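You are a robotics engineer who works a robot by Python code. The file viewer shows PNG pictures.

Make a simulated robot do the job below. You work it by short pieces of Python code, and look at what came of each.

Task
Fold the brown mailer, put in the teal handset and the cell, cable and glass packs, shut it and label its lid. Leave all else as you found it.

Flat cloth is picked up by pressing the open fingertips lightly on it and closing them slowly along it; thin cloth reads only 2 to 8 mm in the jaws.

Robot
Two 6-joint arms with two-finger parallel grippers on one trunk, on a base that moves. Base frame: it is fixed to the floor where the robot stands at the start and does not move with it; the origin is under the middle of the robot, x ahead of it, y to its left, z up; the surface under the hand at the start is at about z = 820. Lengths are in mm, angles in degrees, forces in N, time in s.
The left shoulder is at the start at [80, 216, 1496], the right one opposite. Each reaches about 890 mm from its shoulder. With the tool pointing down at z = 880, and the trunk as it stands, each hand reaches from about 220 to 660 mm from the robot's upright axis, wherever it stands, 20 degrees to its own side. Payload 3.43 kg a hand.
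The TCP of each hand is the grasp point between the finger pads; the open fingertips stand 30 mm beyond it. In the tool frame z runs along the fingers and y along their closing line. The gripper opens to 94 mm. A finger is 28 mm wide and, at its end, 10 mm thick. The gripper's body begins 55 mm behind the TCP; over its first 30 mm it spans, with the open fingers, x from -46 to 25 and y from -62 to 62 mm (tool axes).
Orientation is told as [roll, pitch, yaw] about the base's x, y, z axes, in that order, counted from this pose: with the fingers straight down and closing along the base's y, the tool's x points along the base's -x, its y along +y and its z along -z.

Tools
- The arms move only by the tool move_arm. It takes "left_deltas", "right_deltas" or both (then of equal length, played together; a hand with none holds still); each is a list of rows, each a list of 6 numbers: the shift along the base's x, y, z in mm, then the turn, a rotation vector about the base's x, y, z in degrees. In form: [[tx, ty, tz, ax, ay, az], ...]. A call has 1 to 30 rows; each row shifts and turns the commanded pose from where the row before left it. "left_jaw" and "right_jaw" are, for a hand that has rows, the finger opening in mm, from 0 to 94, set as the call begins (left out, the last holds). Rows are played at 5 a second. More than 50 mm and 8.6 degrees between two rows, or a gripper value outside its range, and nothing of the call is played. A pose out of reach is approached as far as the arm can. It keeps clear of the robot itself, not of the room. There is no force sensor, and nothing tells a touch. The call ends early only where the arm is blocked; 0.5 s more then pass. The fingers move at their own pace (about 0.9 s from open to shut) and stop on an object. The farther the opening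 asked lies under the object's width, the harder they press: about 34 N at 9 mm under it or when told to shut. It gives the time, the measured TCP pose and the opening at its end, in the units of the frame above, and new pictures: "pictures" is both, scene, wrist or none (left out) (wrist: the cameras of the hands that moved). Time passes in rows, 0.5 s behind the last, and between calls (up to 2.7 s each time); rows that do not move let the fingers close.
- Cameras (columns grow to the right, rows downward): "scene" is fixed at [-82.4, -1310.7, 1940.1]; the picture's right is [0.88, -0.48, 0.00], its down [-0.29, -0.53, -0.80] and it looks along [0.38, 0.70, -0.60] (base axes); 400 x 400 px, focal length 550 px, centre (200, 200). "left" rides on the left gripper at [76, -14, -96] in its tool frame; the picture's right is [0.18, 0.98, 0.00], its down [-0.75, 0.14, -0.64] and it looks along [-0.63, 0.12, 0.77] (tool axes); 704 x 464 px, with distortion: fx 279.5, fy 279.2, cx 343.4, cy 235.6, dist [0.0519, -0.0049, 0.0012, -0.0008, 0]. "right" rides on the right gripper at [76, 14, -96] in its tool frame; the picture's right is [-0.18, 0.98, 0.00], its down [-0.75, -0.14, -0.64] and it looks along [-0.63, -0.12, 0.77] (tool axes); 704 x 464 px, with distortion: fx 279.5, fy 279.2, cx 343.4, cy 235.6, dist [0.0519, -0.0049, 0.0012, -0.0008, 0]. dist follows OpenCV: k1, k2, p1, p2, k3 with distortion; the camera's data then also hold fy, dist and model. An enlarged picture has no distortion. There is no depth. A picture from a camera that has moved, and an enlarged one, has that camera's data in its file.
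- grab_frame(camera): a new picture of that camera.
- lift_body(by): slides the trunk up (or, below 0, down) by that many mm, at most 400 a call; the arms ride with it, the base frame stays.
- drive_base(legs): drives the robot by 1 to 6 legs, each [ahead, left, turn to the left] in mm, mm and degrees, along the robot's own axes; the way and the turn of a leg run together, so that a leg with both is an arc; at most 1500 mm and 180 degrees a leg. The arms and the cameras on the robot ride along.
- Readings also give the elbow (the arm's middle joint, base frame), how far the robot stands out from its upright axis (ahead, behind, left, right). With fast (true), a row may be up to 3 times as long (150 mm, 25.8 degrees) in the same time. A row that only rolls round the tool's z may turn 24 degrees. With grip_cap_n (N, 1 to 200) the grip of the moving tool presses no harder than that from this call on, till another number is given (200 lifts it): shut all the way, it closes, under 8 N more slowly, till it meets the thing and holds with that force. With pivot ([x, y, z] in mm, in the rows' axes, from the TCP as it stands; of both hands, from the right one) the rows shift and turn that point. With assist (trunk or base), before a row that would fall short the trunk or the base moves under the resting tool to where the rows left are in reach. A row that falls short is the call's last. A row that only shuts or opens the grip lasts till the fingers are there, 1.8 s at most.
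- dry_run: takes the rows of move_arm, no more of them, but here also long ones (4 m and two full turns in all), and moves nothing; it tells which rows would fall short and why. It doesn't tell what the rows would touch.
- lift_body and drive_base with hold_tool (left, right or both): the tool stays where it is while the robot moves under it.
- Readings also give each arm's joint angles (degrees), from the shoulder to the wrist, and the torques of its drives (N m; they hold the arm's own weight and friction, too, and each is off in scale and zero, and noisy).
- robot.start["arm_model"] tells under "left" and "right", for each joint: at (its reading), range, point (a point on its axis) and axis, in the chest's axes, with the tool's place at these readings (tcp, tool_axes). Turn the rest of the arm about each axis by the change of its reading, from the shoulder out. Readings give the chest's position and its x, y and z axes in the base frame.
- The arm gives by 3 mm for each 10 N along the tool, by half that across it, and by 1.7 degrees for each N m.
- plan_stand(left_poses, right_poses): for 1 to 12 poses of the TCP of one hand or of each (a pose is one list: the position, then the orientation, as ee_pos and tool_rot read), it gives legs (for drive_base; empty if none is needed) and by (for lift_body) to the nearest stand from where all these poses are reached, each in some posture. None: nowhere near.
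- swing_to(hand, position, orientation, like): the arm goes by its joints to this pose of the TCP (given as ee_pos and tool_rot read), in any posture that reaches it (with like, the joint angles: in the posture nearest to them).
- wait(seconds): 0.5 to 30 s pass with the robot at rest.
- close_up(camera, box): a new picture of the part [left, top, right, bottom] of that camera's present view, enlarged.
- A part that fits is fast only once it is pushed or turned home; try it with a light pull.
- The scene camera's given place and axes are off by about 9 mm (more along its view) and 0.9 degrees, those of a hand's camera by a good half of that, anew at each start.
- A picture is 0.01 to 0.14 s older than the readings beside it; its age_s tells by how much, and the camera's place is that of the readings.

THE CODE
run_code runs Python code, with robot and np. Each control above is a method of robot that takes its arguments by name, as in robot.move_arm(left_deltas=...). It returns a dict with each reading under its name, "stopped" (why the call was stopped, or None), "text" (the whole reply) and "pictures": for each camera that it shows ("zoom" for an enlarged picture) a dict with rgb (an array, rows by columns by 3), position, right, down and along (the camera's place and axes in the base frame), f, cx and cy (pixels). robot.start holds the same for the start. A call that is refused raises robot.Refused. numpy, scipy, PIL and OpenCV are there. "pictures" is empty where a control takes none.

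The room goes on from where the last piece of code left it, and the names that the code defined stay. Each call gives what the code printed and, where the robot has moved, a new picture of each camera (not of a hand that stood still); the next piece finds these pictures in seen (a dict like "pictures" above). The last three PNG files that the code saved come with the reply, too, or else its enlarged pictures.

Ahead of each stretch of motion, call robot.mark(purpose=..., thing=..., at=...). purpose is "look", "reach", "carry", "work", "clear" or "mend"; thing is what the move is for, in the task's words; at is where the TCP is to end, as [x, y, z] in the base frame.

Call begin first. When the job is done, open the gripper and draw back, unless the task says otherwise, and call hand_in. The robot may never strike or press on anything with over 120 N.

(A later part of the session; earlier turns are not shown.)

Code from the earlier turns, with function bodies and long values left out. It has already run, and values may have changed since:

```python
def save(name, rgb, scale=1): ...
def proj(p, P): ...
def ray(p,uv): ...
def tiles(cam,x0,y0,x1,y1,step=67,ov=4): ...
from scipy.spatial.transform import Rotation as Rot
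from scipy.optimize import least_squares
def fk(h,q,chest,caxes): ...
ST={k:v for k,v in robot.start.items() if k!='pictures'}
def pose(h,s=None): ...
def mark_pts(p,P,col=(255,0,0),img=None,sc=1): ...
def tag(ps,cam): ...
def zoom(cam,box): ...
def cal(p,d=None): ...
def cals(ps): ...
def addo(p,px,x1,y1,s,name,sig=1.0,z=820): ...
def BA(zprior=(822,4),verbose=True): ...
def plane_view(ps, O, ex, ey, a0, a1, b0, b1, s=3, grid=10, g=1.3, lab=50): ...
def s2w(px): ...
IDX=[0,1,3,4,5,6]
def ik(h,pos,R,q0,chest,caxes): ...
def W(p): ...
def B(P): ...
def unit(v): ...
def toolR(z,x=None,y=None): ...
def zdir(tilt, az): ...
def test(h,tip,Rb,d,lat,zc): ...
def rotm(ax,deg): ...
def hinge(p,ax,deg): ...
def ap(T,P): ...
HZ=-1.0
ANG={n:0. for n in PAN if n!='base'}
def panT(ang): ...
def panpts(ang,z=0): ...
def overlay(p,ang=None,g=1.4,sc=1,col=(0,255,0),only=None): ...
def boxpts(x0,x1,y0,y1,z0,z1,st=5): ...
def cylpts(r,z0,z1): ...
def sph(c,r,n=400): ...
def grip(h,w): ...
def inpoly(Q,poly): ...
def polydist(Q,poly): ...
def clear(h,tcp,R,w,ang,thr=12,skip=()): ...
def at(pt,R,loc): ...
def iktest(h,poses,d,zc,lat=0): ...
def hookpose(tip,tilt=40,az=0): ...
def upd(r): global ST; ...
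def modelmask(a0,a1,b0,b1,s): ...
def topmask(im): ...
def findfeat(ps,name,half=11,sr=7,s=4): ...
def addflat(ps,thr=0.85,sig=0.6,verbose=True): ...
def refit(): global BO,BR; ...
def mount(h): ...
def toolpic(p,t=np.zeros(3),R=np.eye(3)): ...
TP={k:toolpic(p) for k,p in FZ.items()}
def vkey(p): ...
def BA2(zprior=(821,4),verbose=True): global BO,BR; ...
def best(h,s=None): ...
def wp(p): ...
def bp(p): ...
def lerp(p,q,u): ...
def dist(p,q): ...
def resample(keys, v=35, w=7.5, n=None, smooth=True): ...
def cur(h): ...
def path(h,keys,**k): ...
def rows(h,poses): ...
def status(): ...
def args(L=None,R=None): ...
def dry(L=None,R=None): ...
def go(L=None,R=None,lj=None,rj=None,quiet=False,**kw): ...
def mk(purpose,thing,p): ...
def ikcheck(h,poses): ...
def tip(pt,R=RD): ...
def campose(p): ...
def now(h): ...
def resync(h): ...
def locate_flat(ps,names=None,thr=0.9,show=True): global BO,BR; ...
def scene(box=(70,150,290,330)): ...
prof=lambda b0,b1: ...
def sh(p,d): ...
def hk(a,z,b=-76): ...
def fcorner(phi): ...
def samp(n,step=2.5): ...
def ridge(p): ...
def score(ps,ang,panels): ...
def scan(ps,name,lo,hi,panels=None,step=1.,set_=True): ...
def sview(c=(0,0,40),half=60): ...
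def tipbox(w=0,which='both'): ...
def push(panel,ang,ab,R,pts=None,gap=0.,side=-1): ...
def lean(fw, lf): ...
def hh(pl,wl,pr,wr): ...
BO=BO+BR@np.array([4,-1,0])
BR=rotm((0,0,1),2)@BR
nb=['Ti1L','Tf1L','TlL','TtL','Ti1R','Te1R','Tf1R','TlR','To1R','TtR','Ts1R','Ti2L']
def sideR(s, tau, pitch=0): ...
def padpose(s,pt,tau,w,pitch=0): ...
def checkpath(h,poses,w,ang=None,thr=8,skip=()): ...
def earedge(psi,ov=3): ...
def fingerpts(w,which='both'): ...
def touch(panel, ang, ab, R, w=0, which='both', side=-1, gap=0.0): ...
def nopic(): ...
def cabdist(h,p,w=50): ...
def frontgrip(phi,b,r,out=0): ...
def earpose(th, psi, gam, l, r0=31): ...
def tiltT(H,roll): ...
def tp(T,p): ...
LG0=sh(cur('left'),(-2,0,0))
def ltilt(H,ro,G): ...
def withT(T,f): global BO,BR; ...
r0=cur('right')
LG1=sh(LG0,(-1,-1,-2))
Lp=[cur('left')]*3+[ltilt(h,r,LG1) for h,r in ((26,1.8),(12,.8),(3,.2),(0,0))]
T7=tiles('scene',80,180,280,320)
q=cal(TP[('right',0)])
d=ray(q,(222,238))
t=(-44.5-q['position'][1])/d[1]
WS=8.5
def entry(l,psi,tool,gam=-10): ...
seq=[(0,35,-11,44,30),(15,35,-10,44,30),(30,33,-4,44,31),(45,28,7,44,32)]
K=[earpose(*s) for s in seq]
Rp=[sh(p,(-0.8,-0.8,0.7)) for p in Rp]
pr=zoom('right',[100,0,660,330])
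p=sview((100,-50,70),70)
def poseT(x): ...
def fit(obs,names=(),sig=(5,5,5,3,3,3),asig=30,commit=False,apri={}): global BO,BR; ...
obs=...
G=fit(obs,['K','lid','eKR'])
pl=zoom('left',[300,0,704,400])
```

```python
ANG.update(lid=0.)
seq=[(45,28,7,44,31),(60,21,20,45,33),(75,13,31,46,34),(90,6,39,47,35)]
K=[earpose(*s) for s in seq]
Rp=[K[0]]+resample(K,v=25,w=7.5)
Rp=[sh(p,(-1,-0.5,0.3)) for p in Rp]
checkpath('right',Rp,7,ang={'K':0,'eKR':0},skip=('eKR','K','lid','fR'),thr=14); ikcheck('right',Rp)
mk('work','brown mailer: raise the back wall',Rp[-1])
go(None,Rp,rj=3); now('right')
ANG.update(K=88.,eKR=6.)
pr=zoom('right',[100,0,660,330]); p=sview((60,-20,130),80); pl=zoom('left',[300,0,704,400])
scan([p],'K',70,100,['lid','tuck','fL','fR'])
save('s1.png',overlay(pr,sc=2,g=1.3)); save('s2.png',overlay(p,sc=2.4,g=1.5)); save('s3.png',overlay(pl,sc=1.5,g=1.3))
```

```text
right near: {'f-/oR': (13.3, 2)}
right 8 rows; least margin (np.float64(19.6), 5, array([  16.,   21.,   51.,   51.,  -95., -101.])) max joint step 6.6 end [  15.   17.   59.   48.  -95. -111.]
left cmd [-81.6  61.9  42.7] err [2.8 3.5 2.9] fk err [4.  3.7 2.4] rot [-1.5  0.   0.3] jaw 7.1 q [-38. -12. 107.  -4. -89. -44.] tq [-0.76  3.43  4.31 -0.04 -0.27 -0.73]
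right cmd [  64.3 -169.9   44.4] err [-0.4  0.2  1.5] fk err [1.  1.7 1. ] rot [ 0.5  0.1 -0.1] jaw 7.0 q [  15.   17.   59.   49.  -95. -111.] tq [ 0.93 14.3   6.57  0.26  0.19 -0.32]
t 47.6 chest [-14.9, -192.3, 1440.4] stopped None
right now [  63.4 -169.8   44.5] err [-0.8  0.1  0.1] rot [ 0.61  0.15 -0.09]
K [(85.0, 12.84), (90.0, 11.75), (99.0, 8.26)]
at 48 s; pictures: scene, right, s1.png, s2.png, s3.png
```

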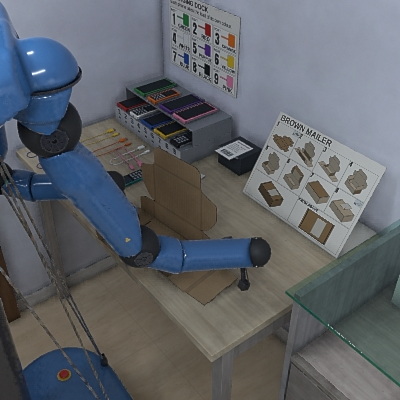

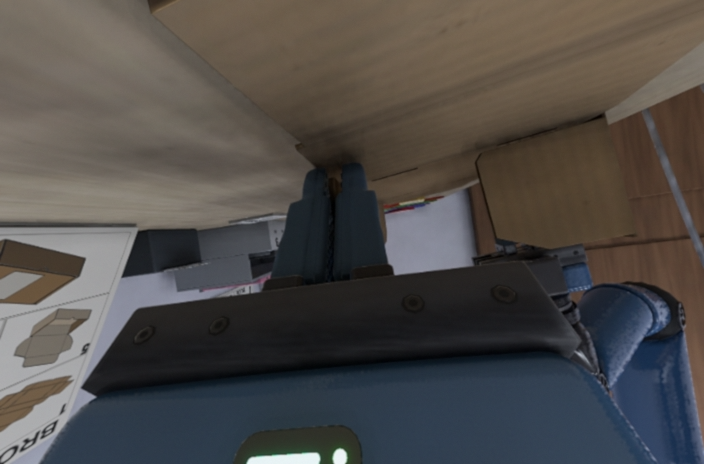

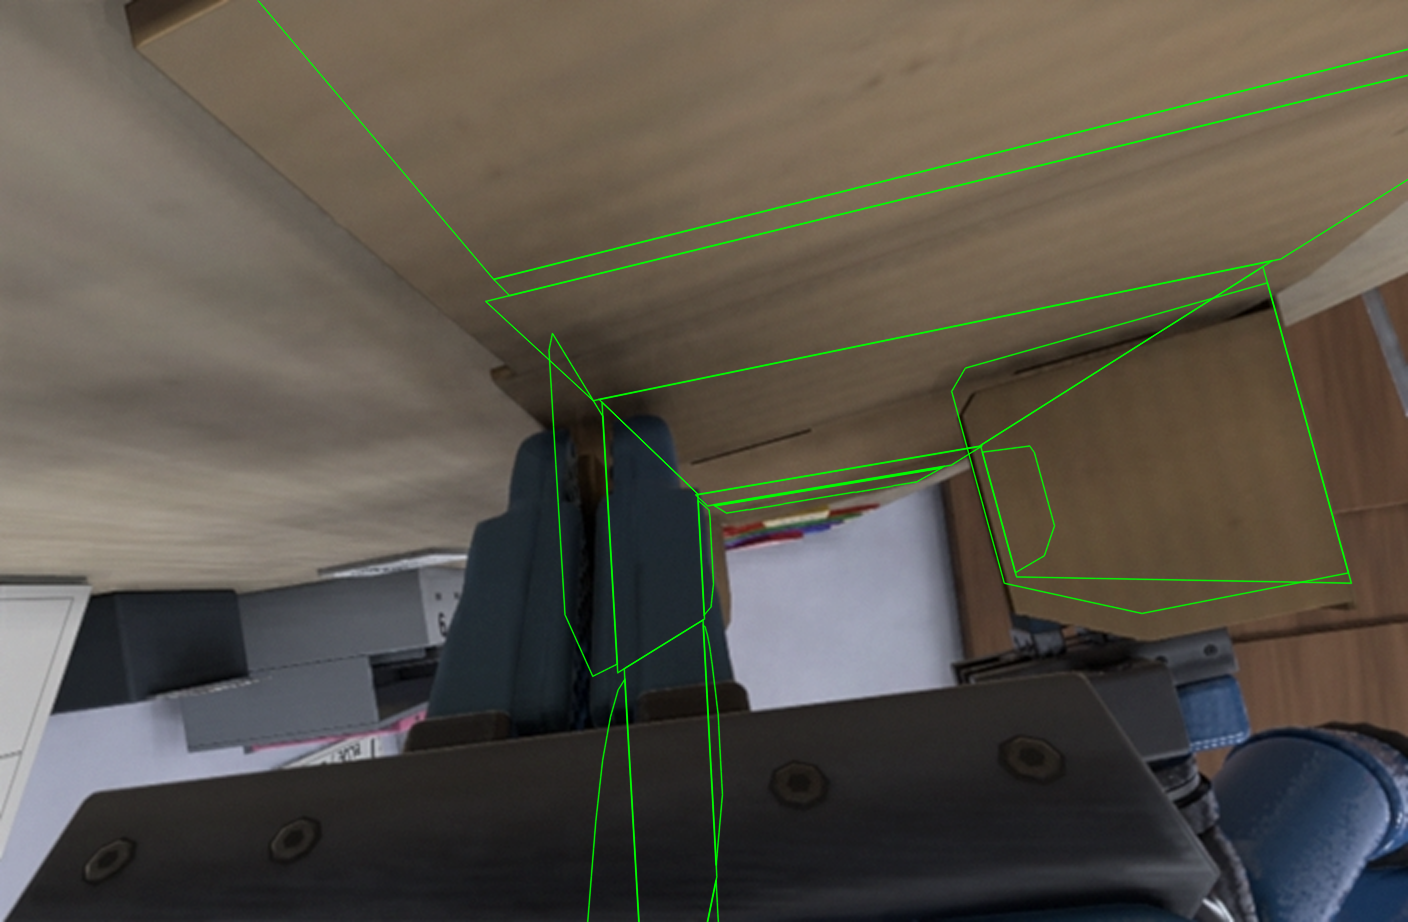

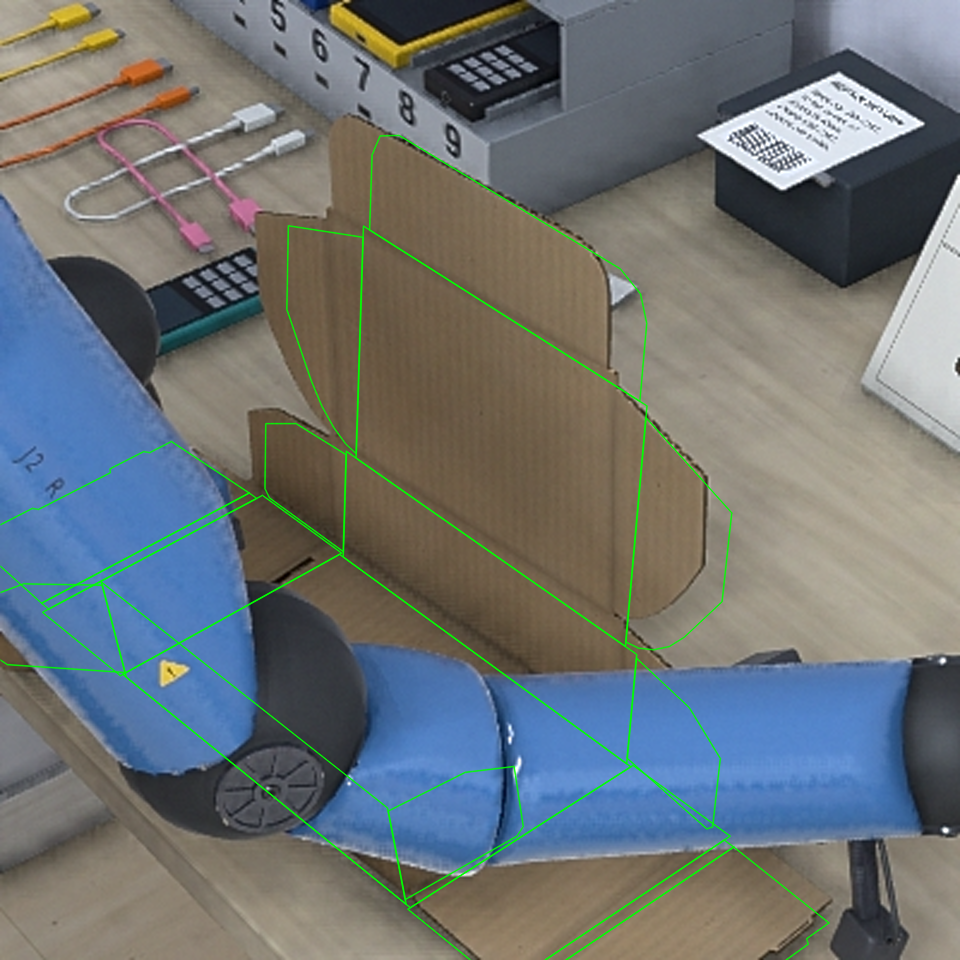

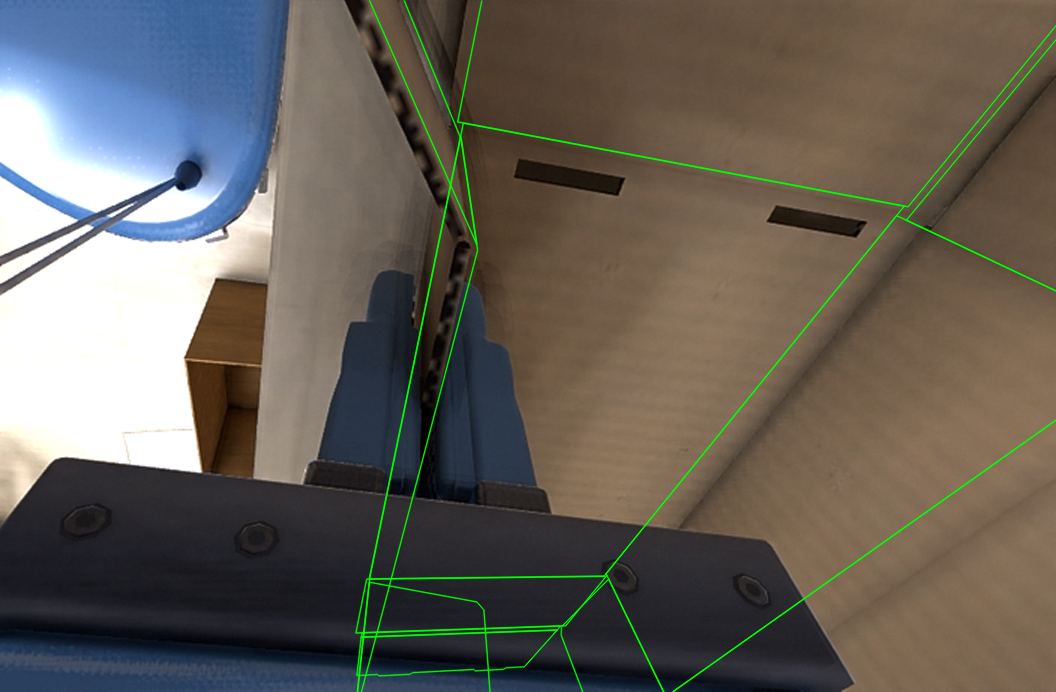

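```python
ANG.update(K=85.,eKR=6.)
obs=[(pr,2,(493,372),'oR',(73,-181.5)),(pr,2,(690,463),'base',(52.7,-106.7,0)),(pr,2,(811,430),'base',(23,-106.7,0)),(pr,2,(963,415),'eFR',(-79,-177.5)),(pr,2,(1016,612),'eFR',(-121.5,-177.5)),(pr,2,(1152,640),'eFR',(-135,-152)),(pr,2,(1353,606),'F',(-139.7,-110.3)),(pr,2,(1272,308),'F',(-75,-110.3)),
(p,2.4,(256,211),'fL',(252,161.3)),(p,2.4,(327,208),'lid',(279.5,102.3)),(p,2.4,(617,372),'lid',(279.5,-102.3)),(p,2.4,(708,476),'fR',(252,-161.3)),(p,2.4,(705,565),'fR',(201.5,-161.3)),(p,2.4,(249,411),'eKL',(121.5,177.5)),(p,2.4,(617,615),'lid',(141,-102.3)),
(pl,1.5,(569,177),'base',(-38,106.7,0)),(pl,1.5,(816,221),'base',(38,106.7,0)),(pl,1.5,(465,243),'F',(-139.7,110.3)),(pl,1.5,(928,228),'K',(75,110.3))]
G=fit(obs,['K','lid','F','eFR','oR'],sig=(8,8,15,6,6,4))
def corners(G): print('rear right',ap(G,(71.5,-113,0)).round(1),'rear left',ap(G,(71.5,113,0)).round(1),'front right',ap(G,(-71.5,-113,0)).round(1),'front left',ap(G,(-71.5,113,0)).round(1))
corners(G)
def inear(G,p=None):
    p=p or cur('right'); Te=G@panT(ANG)['eKR']; Ti=np.linalg.inv(Te); t=ap(Ti,p[0]+p[1][:,2]*16); z=Ti[:3,:3]@p[1][:,2]; y=Ti[:3,:3]@p[1][:,1]
    print('ref in ear: r',round(t[0]-71.5,1),'l',round(-110.3-t[1],1),'off',round(t[2]+1,1),'gamma',round(np.degrees(np.arctan2(-z[0],z[1])),1),'normal',y.round(2))
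inear(G)
save('s1.png',withT(G,lambda:overlay(pr,sc=2,g=1.3)))
```

```text
pose [-2.   0.   8.8 -1.9 -5.4  1.1] {'K': 81.9, 'lid': 0.9, 'F': 88.3, 'eFR': 76.7, 'oR': -9.5} res [0.6 0.1 0.6 0.2 0.1 0.4 1.1 0.4 0.6 0.9 0.6 0.3 0.4 0.8 1.3 1.3 0.5 1.9 1.9]
rear right [  71.  -111.6   19.2] rear left [ 67.3 114.3  11.9] front right [ -71.4 -114.3    5.7] front left [-75.  111.6  -1.6]
ref in ear: r 14.3 l 49.5 off 1.7 gamma 36.8 normal [-0.04  0.02  1.  ]
at 48 s; pictures: s1.png
```

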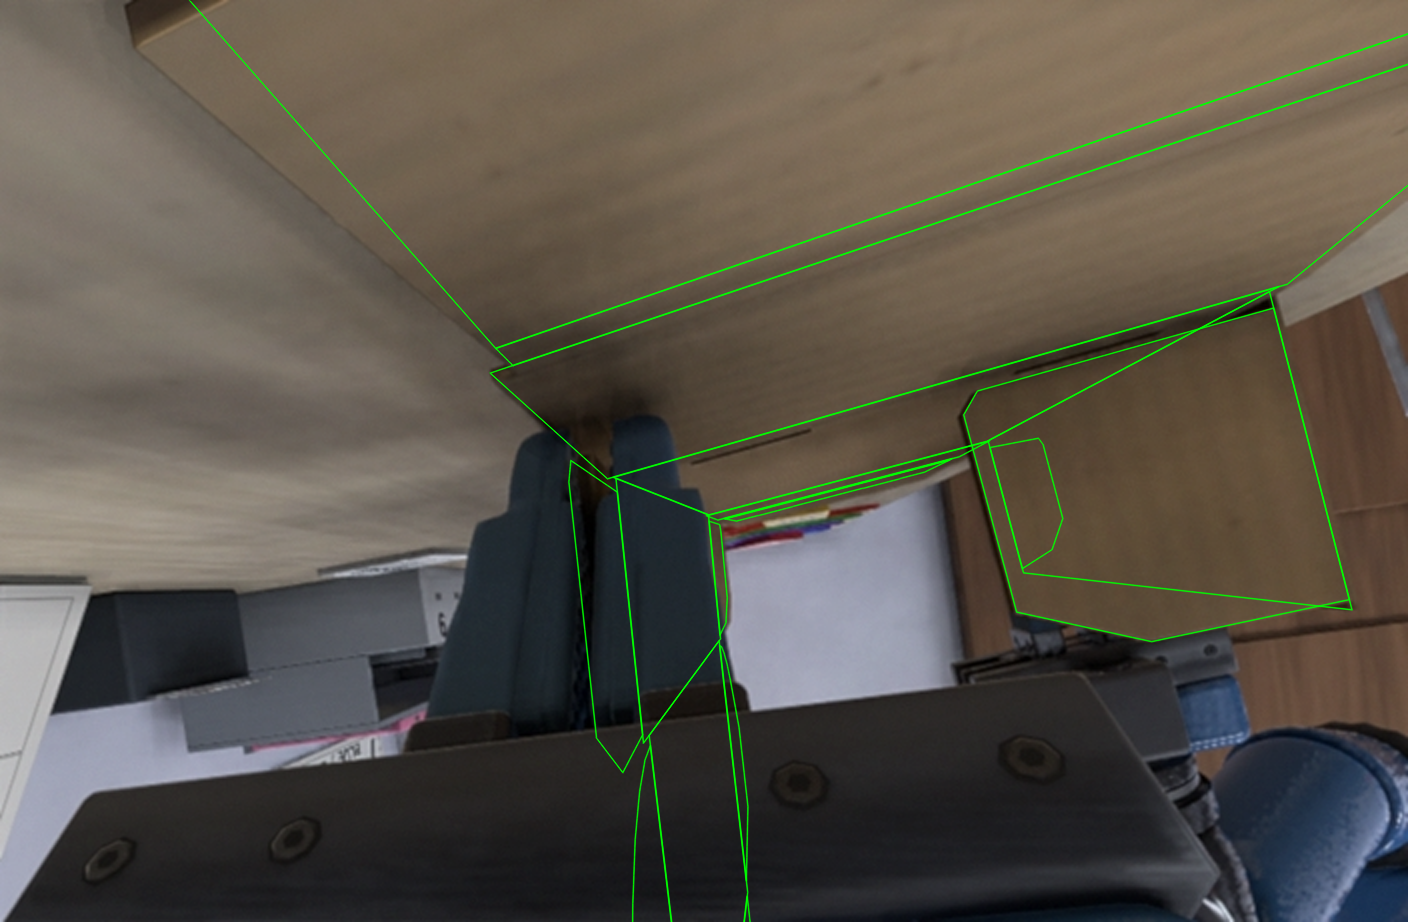

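```python
def p2T(p): T=np.eye(4); T[:3,:3]=p[1]; T[:3,3]=p[0]; return T
def T2p(T): return (T[:3,3].copy(),T[:3,:3].copy())
ANG['eKR']=6.
X=np.linalg.inv(G@panT(ANG)['eKR'])@p2T(cur('right'))
FL=np.array([-71.5,113,0.]); fl=ap(G,FL)
def Gof(roll,pitch,yaw):
    T=poseT([0,0,0,roll,pitch,yaw]); T[:3,3]=fl-T[:3,:3]@FL; return T
def rigid(th,psi,roll,pitch,yaw): return T2p(Gof(roll,pitch,yaw)@panT({'K':th,'eKR':psi})['eKR']@X)
fw=[(82,6,-1.9,-5.4,1.1),(95,-2,-1.6,-5.3,.9),(110,-10,-1.0,-5.2,.6),(128,-17,-.5,-5,.4)]
bk=[(110,-8,-.9,-5.2,.4),(92,6,-1.6,-5.4,.4),(76,24,-1.2,-4.5,.3),(64,45,-.4,-2,.2),(60,62,0,-.6,.1)]
for s in fw+bk:
    p=rigid(*s); Gs=Gof(*s[2:]); q,e,m=ik('right',*wp(p),ST['right_joint angles'],np.array(ST['chest position']),ST['chest axes'])
    low={k:round(float((P@p[1].T+p[0])[:,2].min()+2),1) for k,P in grip('right',7).items()}
    print(s,p[0].round(),q[IDX].round(),round(e,1),'cab',cabdist('right',p,7),low,{k:v for k,v in clear('right',*tp(np.linalg.inv(Gs),p),7,{**ANG,'K':s[0],'eKR':s[1]},skip=('eKR',),thr=6).items() if 'table' not in k})
nopic()
```

```text
(82, 6, -1.9, -5.4, 1.1) [  64. -170.   45.] [  15.   17.   59.   48.  -95. -111.] 0.0 cab 87.7 {'f-': 16.8, 'f+': 16.7, 'body': 61.6, 'cam': 23.9, 'wrist': 127.8} {'f-/oR': 1.2, 'f+/oR': 2.0}
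(95, -2, -1.6, -5.3, 0.9) [  67. -171.   42.] [  16.   18.   58.   50.  -93. -128.] 0.0 cab 83.2 {'f-': 15.8, 'f+': 12.1, 'body': 47.0, 'cam': 17.0, 'wrist': 121.1} {'f-/oR': 3.1, 'f+/oR': -0.6}
(110, -10, -1.0, -5.2, 0.6) [  68. -172.   41.] [  16.   16.   59.   51.  -91. -144.] 0.0 cab 81.6 {'f-': 17.0, 'f+': 9.2, 'body': 35.3, 'cam': 19.4, 'wrist': 117.3} {'f+/oR': -1.0}
(128, -17, -0.5, -5, 0.4) [  65. -171.   41.] [  17.   12.   64.   54.  -88. -162.] 0.0 cab 83.3 {'f-': 21.5, 'f+': 9.9, 'body': 27.9, 'cam': 32.0, 'wrist': 113.5} {'f+/oR': 2.5}
(110, -8, -0.9, -5.2, 0.4) [  65. -172.   39.] [  17.   15.   60.   52.  -91. -144.] 0.0 cab 79.2 {'f-': 15.8, 'f+': 8.0, 'body': 32.8, 'cam': 15.7, 'wrist': 113.2} {'f+/oR': -0.5}
(92, 6, -1.6, -5.4, 0.4) [  57. -172.   41.] [  17.   13.   64.   52.  -91. -120.] 0.0 cab 81.8 {'f-': 15.0, 'f+': 12.0, 'body': 47.8, 'cam': 14.5, 'wrist': 118.5} {'f-/oR': 1.0, 'f+/oR': -0.6}
(76, 24, -1.2, -4.5, 0.3) [  45. -166.   43.] [ 16.   6.  75.  48. -88. -92.] 0.0 cab 103.9 {'f-': 12.9, 'f+': 14.6, 'body': 57.5, 'cam': 30.4, 'wrist': 132.9} {'f-/oR': 3.7, 'f+/oR': 5.5}
(64, 45, -0.4, -2, 0.2) [  37. -153.   45.] [ 10.  -0.  88.  37. -82. -60.] 0.0 cab 157.0 {'f-': 11.8, 'f+': 15.9, 'body': 63.8, 'cam': 63.6, 'wrist': 161.3} {}
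(60, 62, 0, -0.6, 0.1) [  31. -139.   47.] [  2.  -5.  96.  24. -76. -35.] 0.0 cab 215.9 {'f-': 14.2, 'f+': 17.4, 'body': 76.8, 'cam': 84.6, 'wrist': 181.2} {}
at 48 s; pictures: n.png
```

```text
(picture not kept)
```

```python
Rp=resample([rigid(*s) for s in fw],w=7.5)
dry(None,Rp)
mk('work','brown mailer: break the back crease',Rp[-1])
go(None,Rp); now('right')
ANG.update(K=126.,eKR=-17.,lid=-12.,tuck=-8.)
G=Gof(-.5,-5,.4)
pr=zoom('right',[100,0,660,330]); p=sview((0,-20,130),80); pl=zoom('left',[300,0,704,400])
save('s1.png',withT(G,lambda:overlay(pr,sc=1.6,g=1.3))); save('s2.png',withT(G,lambda:overlay(p,sc=2.4,g=1.5))); save('s3.png',withT(G,lambda:overlay(pl,sc=1.5,g=1.3)))
```

```text
every row is in reach
left cmd [-81.6  61.9  42.7] err [2.9 2.9 2.8] fk err [4.6 2.8 2.6] rot [-0.7  0.   0.2] jaw 7.1 q [-38. -12. 107.  -5. -90. -44.] tq [-0.91  3.89  3.87  0.22 -0.38 -0.54]
right cmd [  64.7 -170.8   40.7] err [ 0.3 -0.6  0.7] fk err [ 1.   1.6 -0.2] rot [ 0.2  0.7 -0.4] jaw 7.1 q [  17.   12.   64.   54.  -87. -161.] tq [-0.25 12.4   6.7   0.74  0.41 -0.56]
t 49.4 chest [-14.8, -192.7, 1440.3] stopped None
right now [  65.5 -170.6   41. ] err [0.8 0.2 0.3] rot [ 0.17  0.59 -0.4 ]
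at 50 s; pictures: scene, right, s1.png, s2.png, s3.png
```

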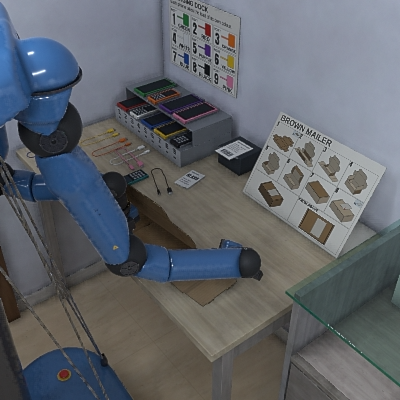

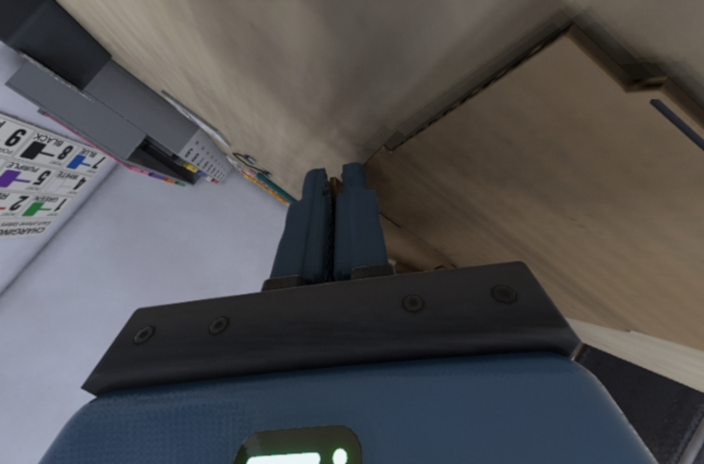

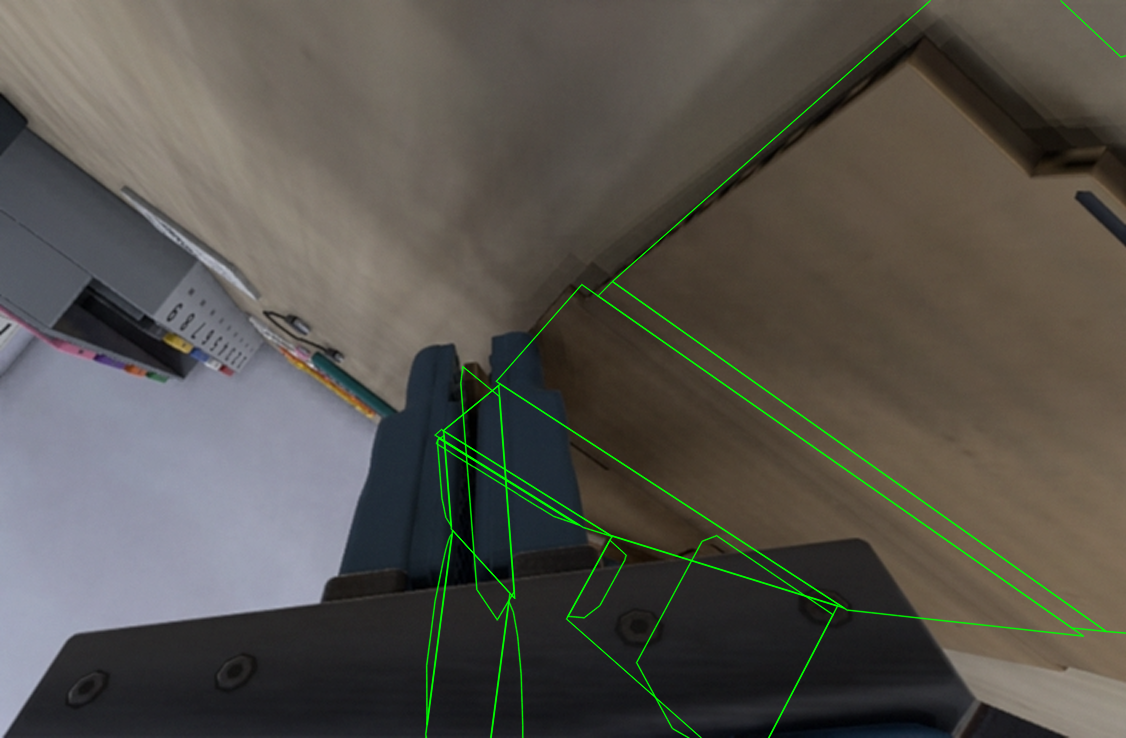

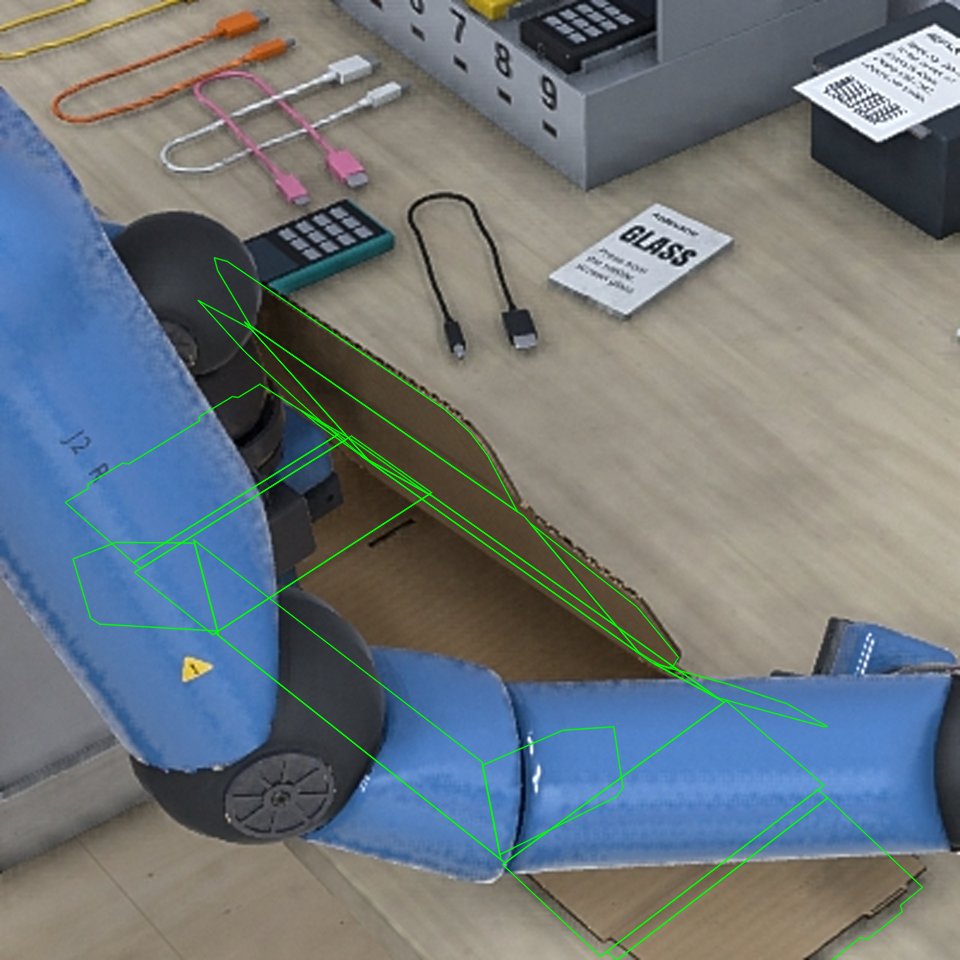

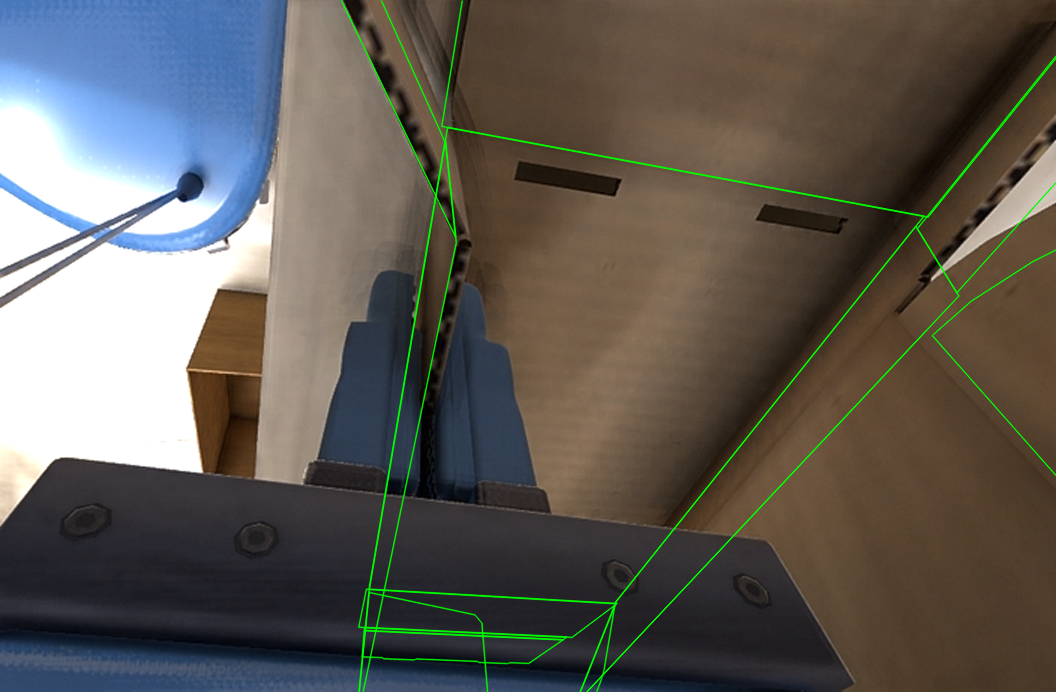

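```python
Rp=resample([rigid(*s) for s in [fw[-1]]+bk],w=8.0)
ikcheck('right',Rp)
mk('work','brown mailer: fold the right back ear in',Rp[-1])
go(None,Rp); now('right')
ANG.update(K=60.,eKR=62.,lid=-3.,tuck=0.,oR=0.,F=84.)
pr=zoom('right',[100,0,660,330]); p=sview((60,-20,110),80); pl=zoom('left',[300,0,704,400])
scan([p],'lid',-20,10,['lid','tuck','fL','fR'])
save('s1.png',overlay(pr,sc=2,g=1.3)); save('s2.png',overlay(p,sc=2.4,g=1.5)); save('s3.png',overlay(pl,sc=1.5,g=1.3))
```

```text
right 14 rows; least margin (np.float64(17.3), 0, array([  17.,   13.,   63.,   53.,  -89., -155.])) max joint step 11.3 end [  2.  -5.  96.  24. -76. -35.]
left cmd [-81.6  61.9  42.7] err [1.9 3.  0.1] fk err [3.7 4.  0.5] rot [0.7 0.2 0.5] jaw 7.1 q [-39. -11. 106.  -6. -91. -43.] tq [-0.93  8.11  6.94  0.26  0.94 -0.44]
right cmd [  31.3 -138.7   47.3] err [0.8 1.1 1.5] fk err [1.3 1.9 2.2] rot [ 0.1 -0.  -0.3] jaw 6.5 q [  1.  -5.  97.  24. -76. -34.] tq [-0.2   6.51  5.38  0.33 -0.08 -0.25]
t 52.9 chest [-14.9, -192.6, 1440.3] stopped None
right now [  30.  -136.1   49.9] err [-1.2  2.6  2.6] rot [ 0.15 -0.13 -0.2 ]
lid [(5.0, 22.79), (-20.0, 4.69)]
at 53 s; pictures: scene, right, s1.png, s2.png, s3.png
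```

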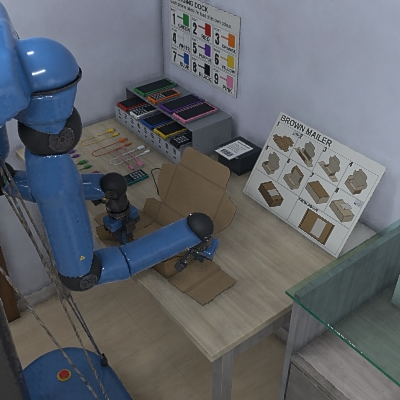

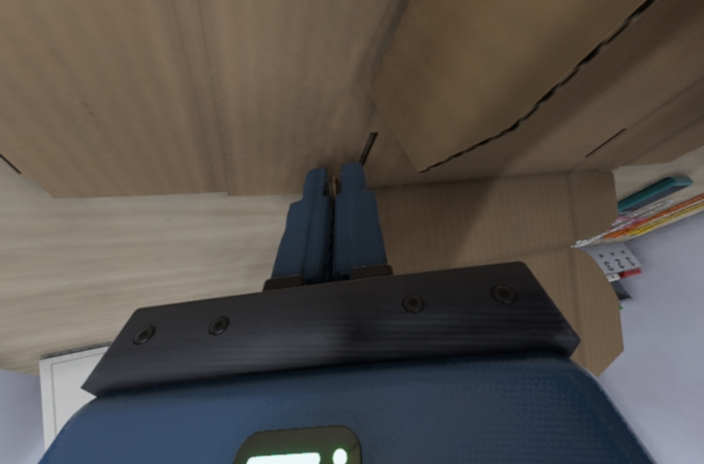

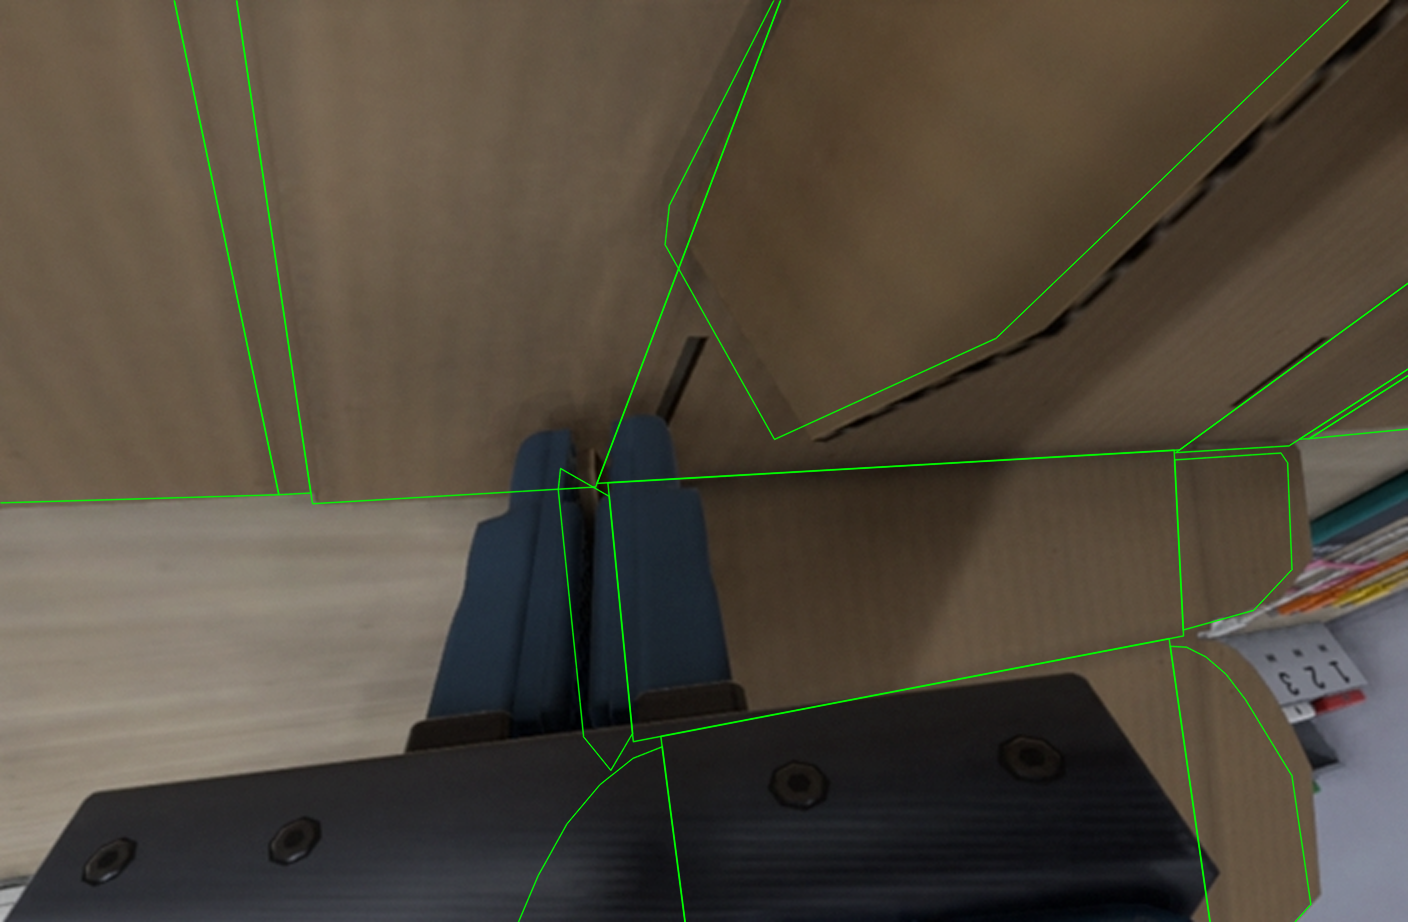

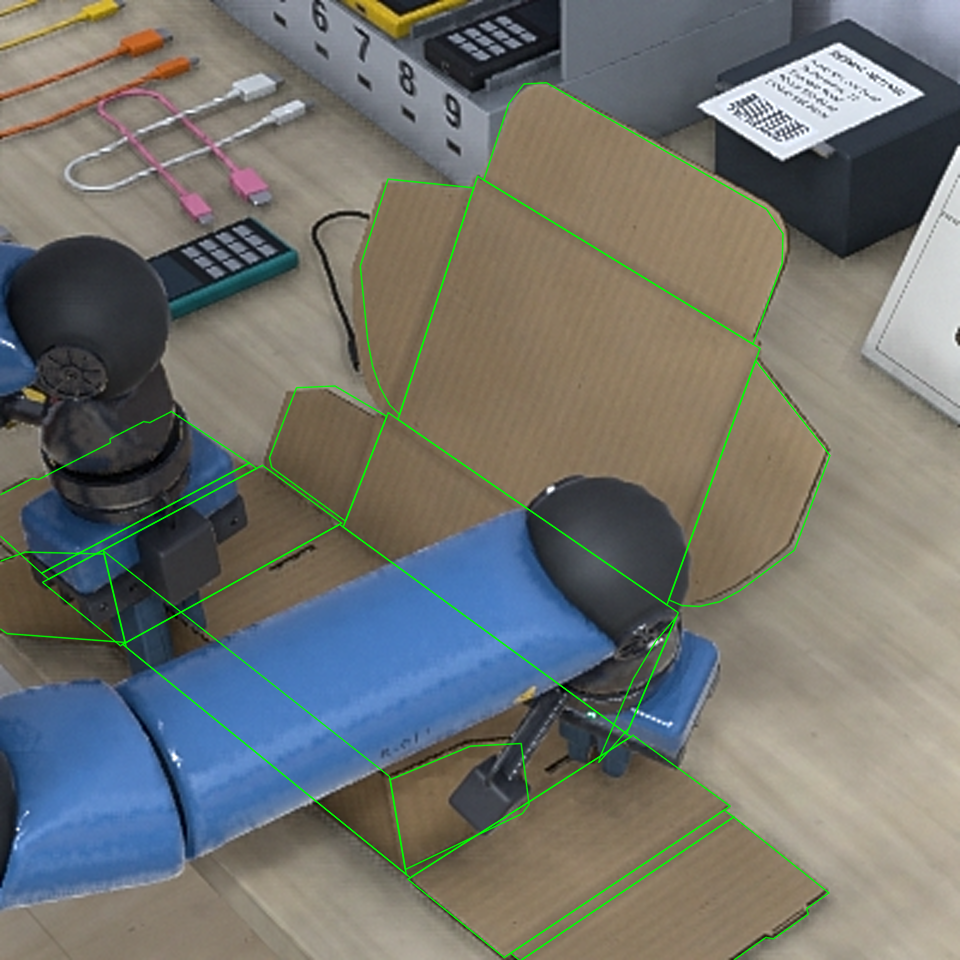

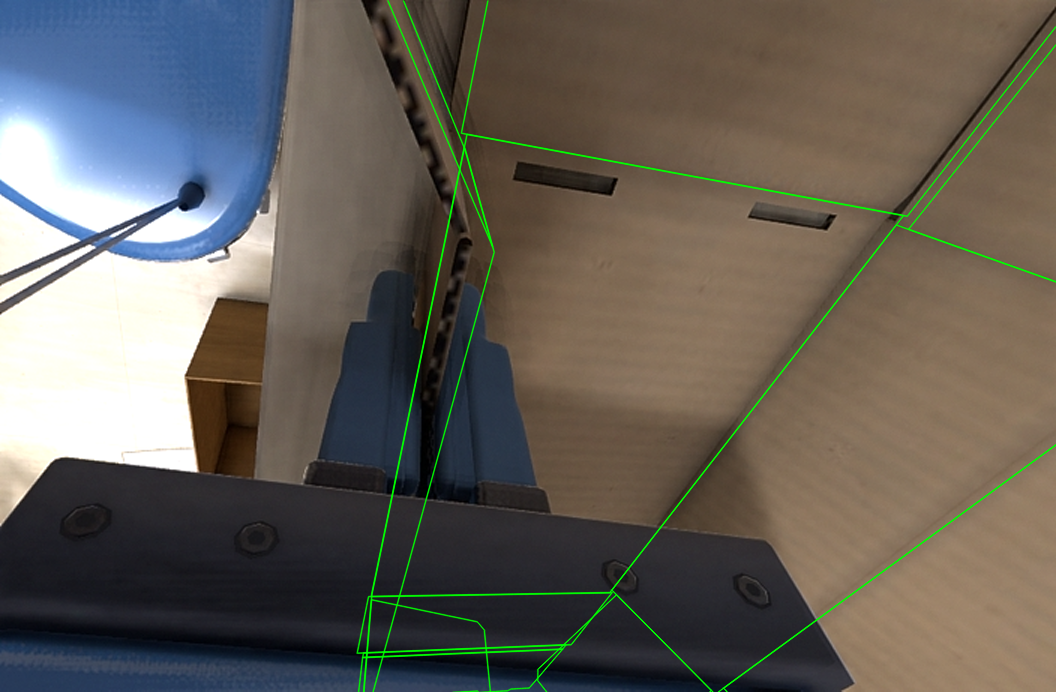

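```python
ANG.update(K=63.,lid=0.)
obs=[(pr,2,(311,498),'oR',(73,-181.5)),(pr,2,(697,338),'base',(23,-106.7,0)),(pr,2,(815,440),'eFR',(-121.5,-177.5)),(pr,2,(1050,330),'eFR',(-135,-152)),(pr,2,(1321,893),'fL',(252,161.3)),
(p,2.4,(388,179),'fL',(252,161.3)),(p,2.4,(477,176),'lid',(279.5,102.3)),(p,2.4,(762,346),'lid',(279.5,-102.3)),(p,2.4,(830,451),'fR',(252,-161.3)),(p,2.4,(289,392),'eKL',(121.5,177.5)),(p,2.4,(826,891),'iR',(66,-254.3)),(p,2.4,(292,558),'base',(38,106.7,0)),(p,2.4,(409,877),'oR',(-73,-113.3)),
(pl,1.5,(565,179),'base',(-38,106.7,0)),(pl,1.5,(792,216),'base',(38,106.7,0)),(pl,1.5,(465,243),'F',(-139.7,110.3)),(pl,1.5,(895,217),'K',(75,110.3))]
G=fit(obs,['K','lid','F','eFR'],sig=(8,8,1,.5,.5,4),commit=True)
inear(np.eye(4))
th=63
seq=[(th,64,40,50,16),(th,76,52,46,18),(th,90,63,42,18),(th,105,72,41,17.5),(75,105,72,41,17.5),(88,105,72,41,17.5)]
for s in seq:
    p_=earpose(*s); q,e,m=ik('right',*wp(p_),ST['right_joint angles'],np.array(ST['chest position']),ST['chest axes'])
    print(s,p_[0].round(),q[IDX].round(),round(e,1),clear('right',*p_,14 if s[0]==th else 7,{**ANG,'K':s[0],'eKR':s[1]},skip=('eKR',),thr=12),hh(cur('left'),7,p_,7))
nopic()
```

```text
pose [-2.8  0.5  0.  -0.3  0.3  0.6] {'K': 60.5, 'lid': 2.4, 'F': 82.7, 'eFR': 80.0} res [2.  1.8 0.3 0.6 5.8 2.7 1.4 1.1 0.7 1.  0.6 0.7 2.1 0.3 1.  0.9 2.9]
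ref in ear: r 13.3 l 51.8 off 0.6 gamma 36.7 normal [-0.04  0.02  1.  ]
(63, 64, 40, 50, 16) [  34. -138.   48.] [  1.  -4.  96.  23. -77. -33.] 0.0 {'f-/oR': 12.0} 133.7
(63, 76, 52, 46, 18) [  37. -124.   51.] [ -8.   0.  95.   9. -86. -13.] 0.0 {} 111.2
(63, 90, 63, 42, 18) [  42. -110.   50.] [-15.   7.  88.   0. -95.   6.] 0.0 {} 87.2
(63, 105, 72, 41, 17.5) [ 47. -98.  48.] [ -18.   14.   78.   -3. -102.   22.] 0.0 {'body/lid': 9.0} 58.9
(75, 105, 72, 41, 17.5) [ 37. -98.  42.] [-19.   6.  88.  -5. -92.  24.] 0.0 {'f-/base': 11.6, 'f+/base': 10.5, 'body/lid': 9.0} 46.1
(88, 105, 72, 41, 17.5) [ 28. -98.  33.] [-20.  -3.  95.  -8. -78.  27.] 0.0 {'f-/table': 2.6, 'f-/base': 0.6, 'f-/oR': 2.3, 'f+/table': 2.4, 'f+/base': 0.4, 'body/lid': 9.0} 45.6
at 53 s; pictures: n.png
```

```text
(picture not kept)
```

```python
th=61
seq=[(th,64,38,51,15),(th,76,52,46,18),(th,90,63,42,18),(th,105,72,41,17.5)]
K=[earpose(*s) for s in seq]
Rp=[cur('right')]+resample([cur('right')]+K[1:],w=8.0)+[K[-1]]
mk('work','brown mailer: fold the right back ear in',Rp[-1])
go(None,Rp,rj=13); now('right')
ANG.update(K=61.,eKR=102.)
pr=zoom('right',[100,0,660,330]); p=sview((60,-20,110),80); pl=zoom('left',[300,0,704,400])
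scan([p],'K',50,75,['lid','tuck','fL','fR','eKL'])
save('s1.png',overlay(pr,sc=2,g=1.3)); save('s2.png',overlay(p,sc=2.4,g=1.5))
```

```text
left cmd [-78.2  62.2  42.7] err [ 3.5  1.6 -0.1] fk err [3.2 3.  0.6] rot [0.4 0.1 0. ] jaw 7.0 q [-39. -11. 106.  -5. -91. -43.] tq [-0.52  6.71  5.61  0.15  0.37 -0.23]
right cmd [ 48.5 -98.4  49.1] err [ 2.   1.7 -0.7] fk err [2.1 0.6 0.4] rot [-0.4  0.4 -0.3] jaw 12.6 q [ -18.   17.   74.   -3. -104.   22.] tq [-0.72 13.31  5.86 -0.08 -0.19  0.02]
t 55.3 chest [-15.0, -193.2, 1440.6] stopped None
right now [ 52.3 -97.2  49.2] err [3.7 1.2 0.1] rot [-0.4   0.38 -0.09]
K [(75.0, 13.88), (50.0, 13.86), (70.0, 12.2)]
at 55 s; pictures: scene, right, s1.png, s2.png
```

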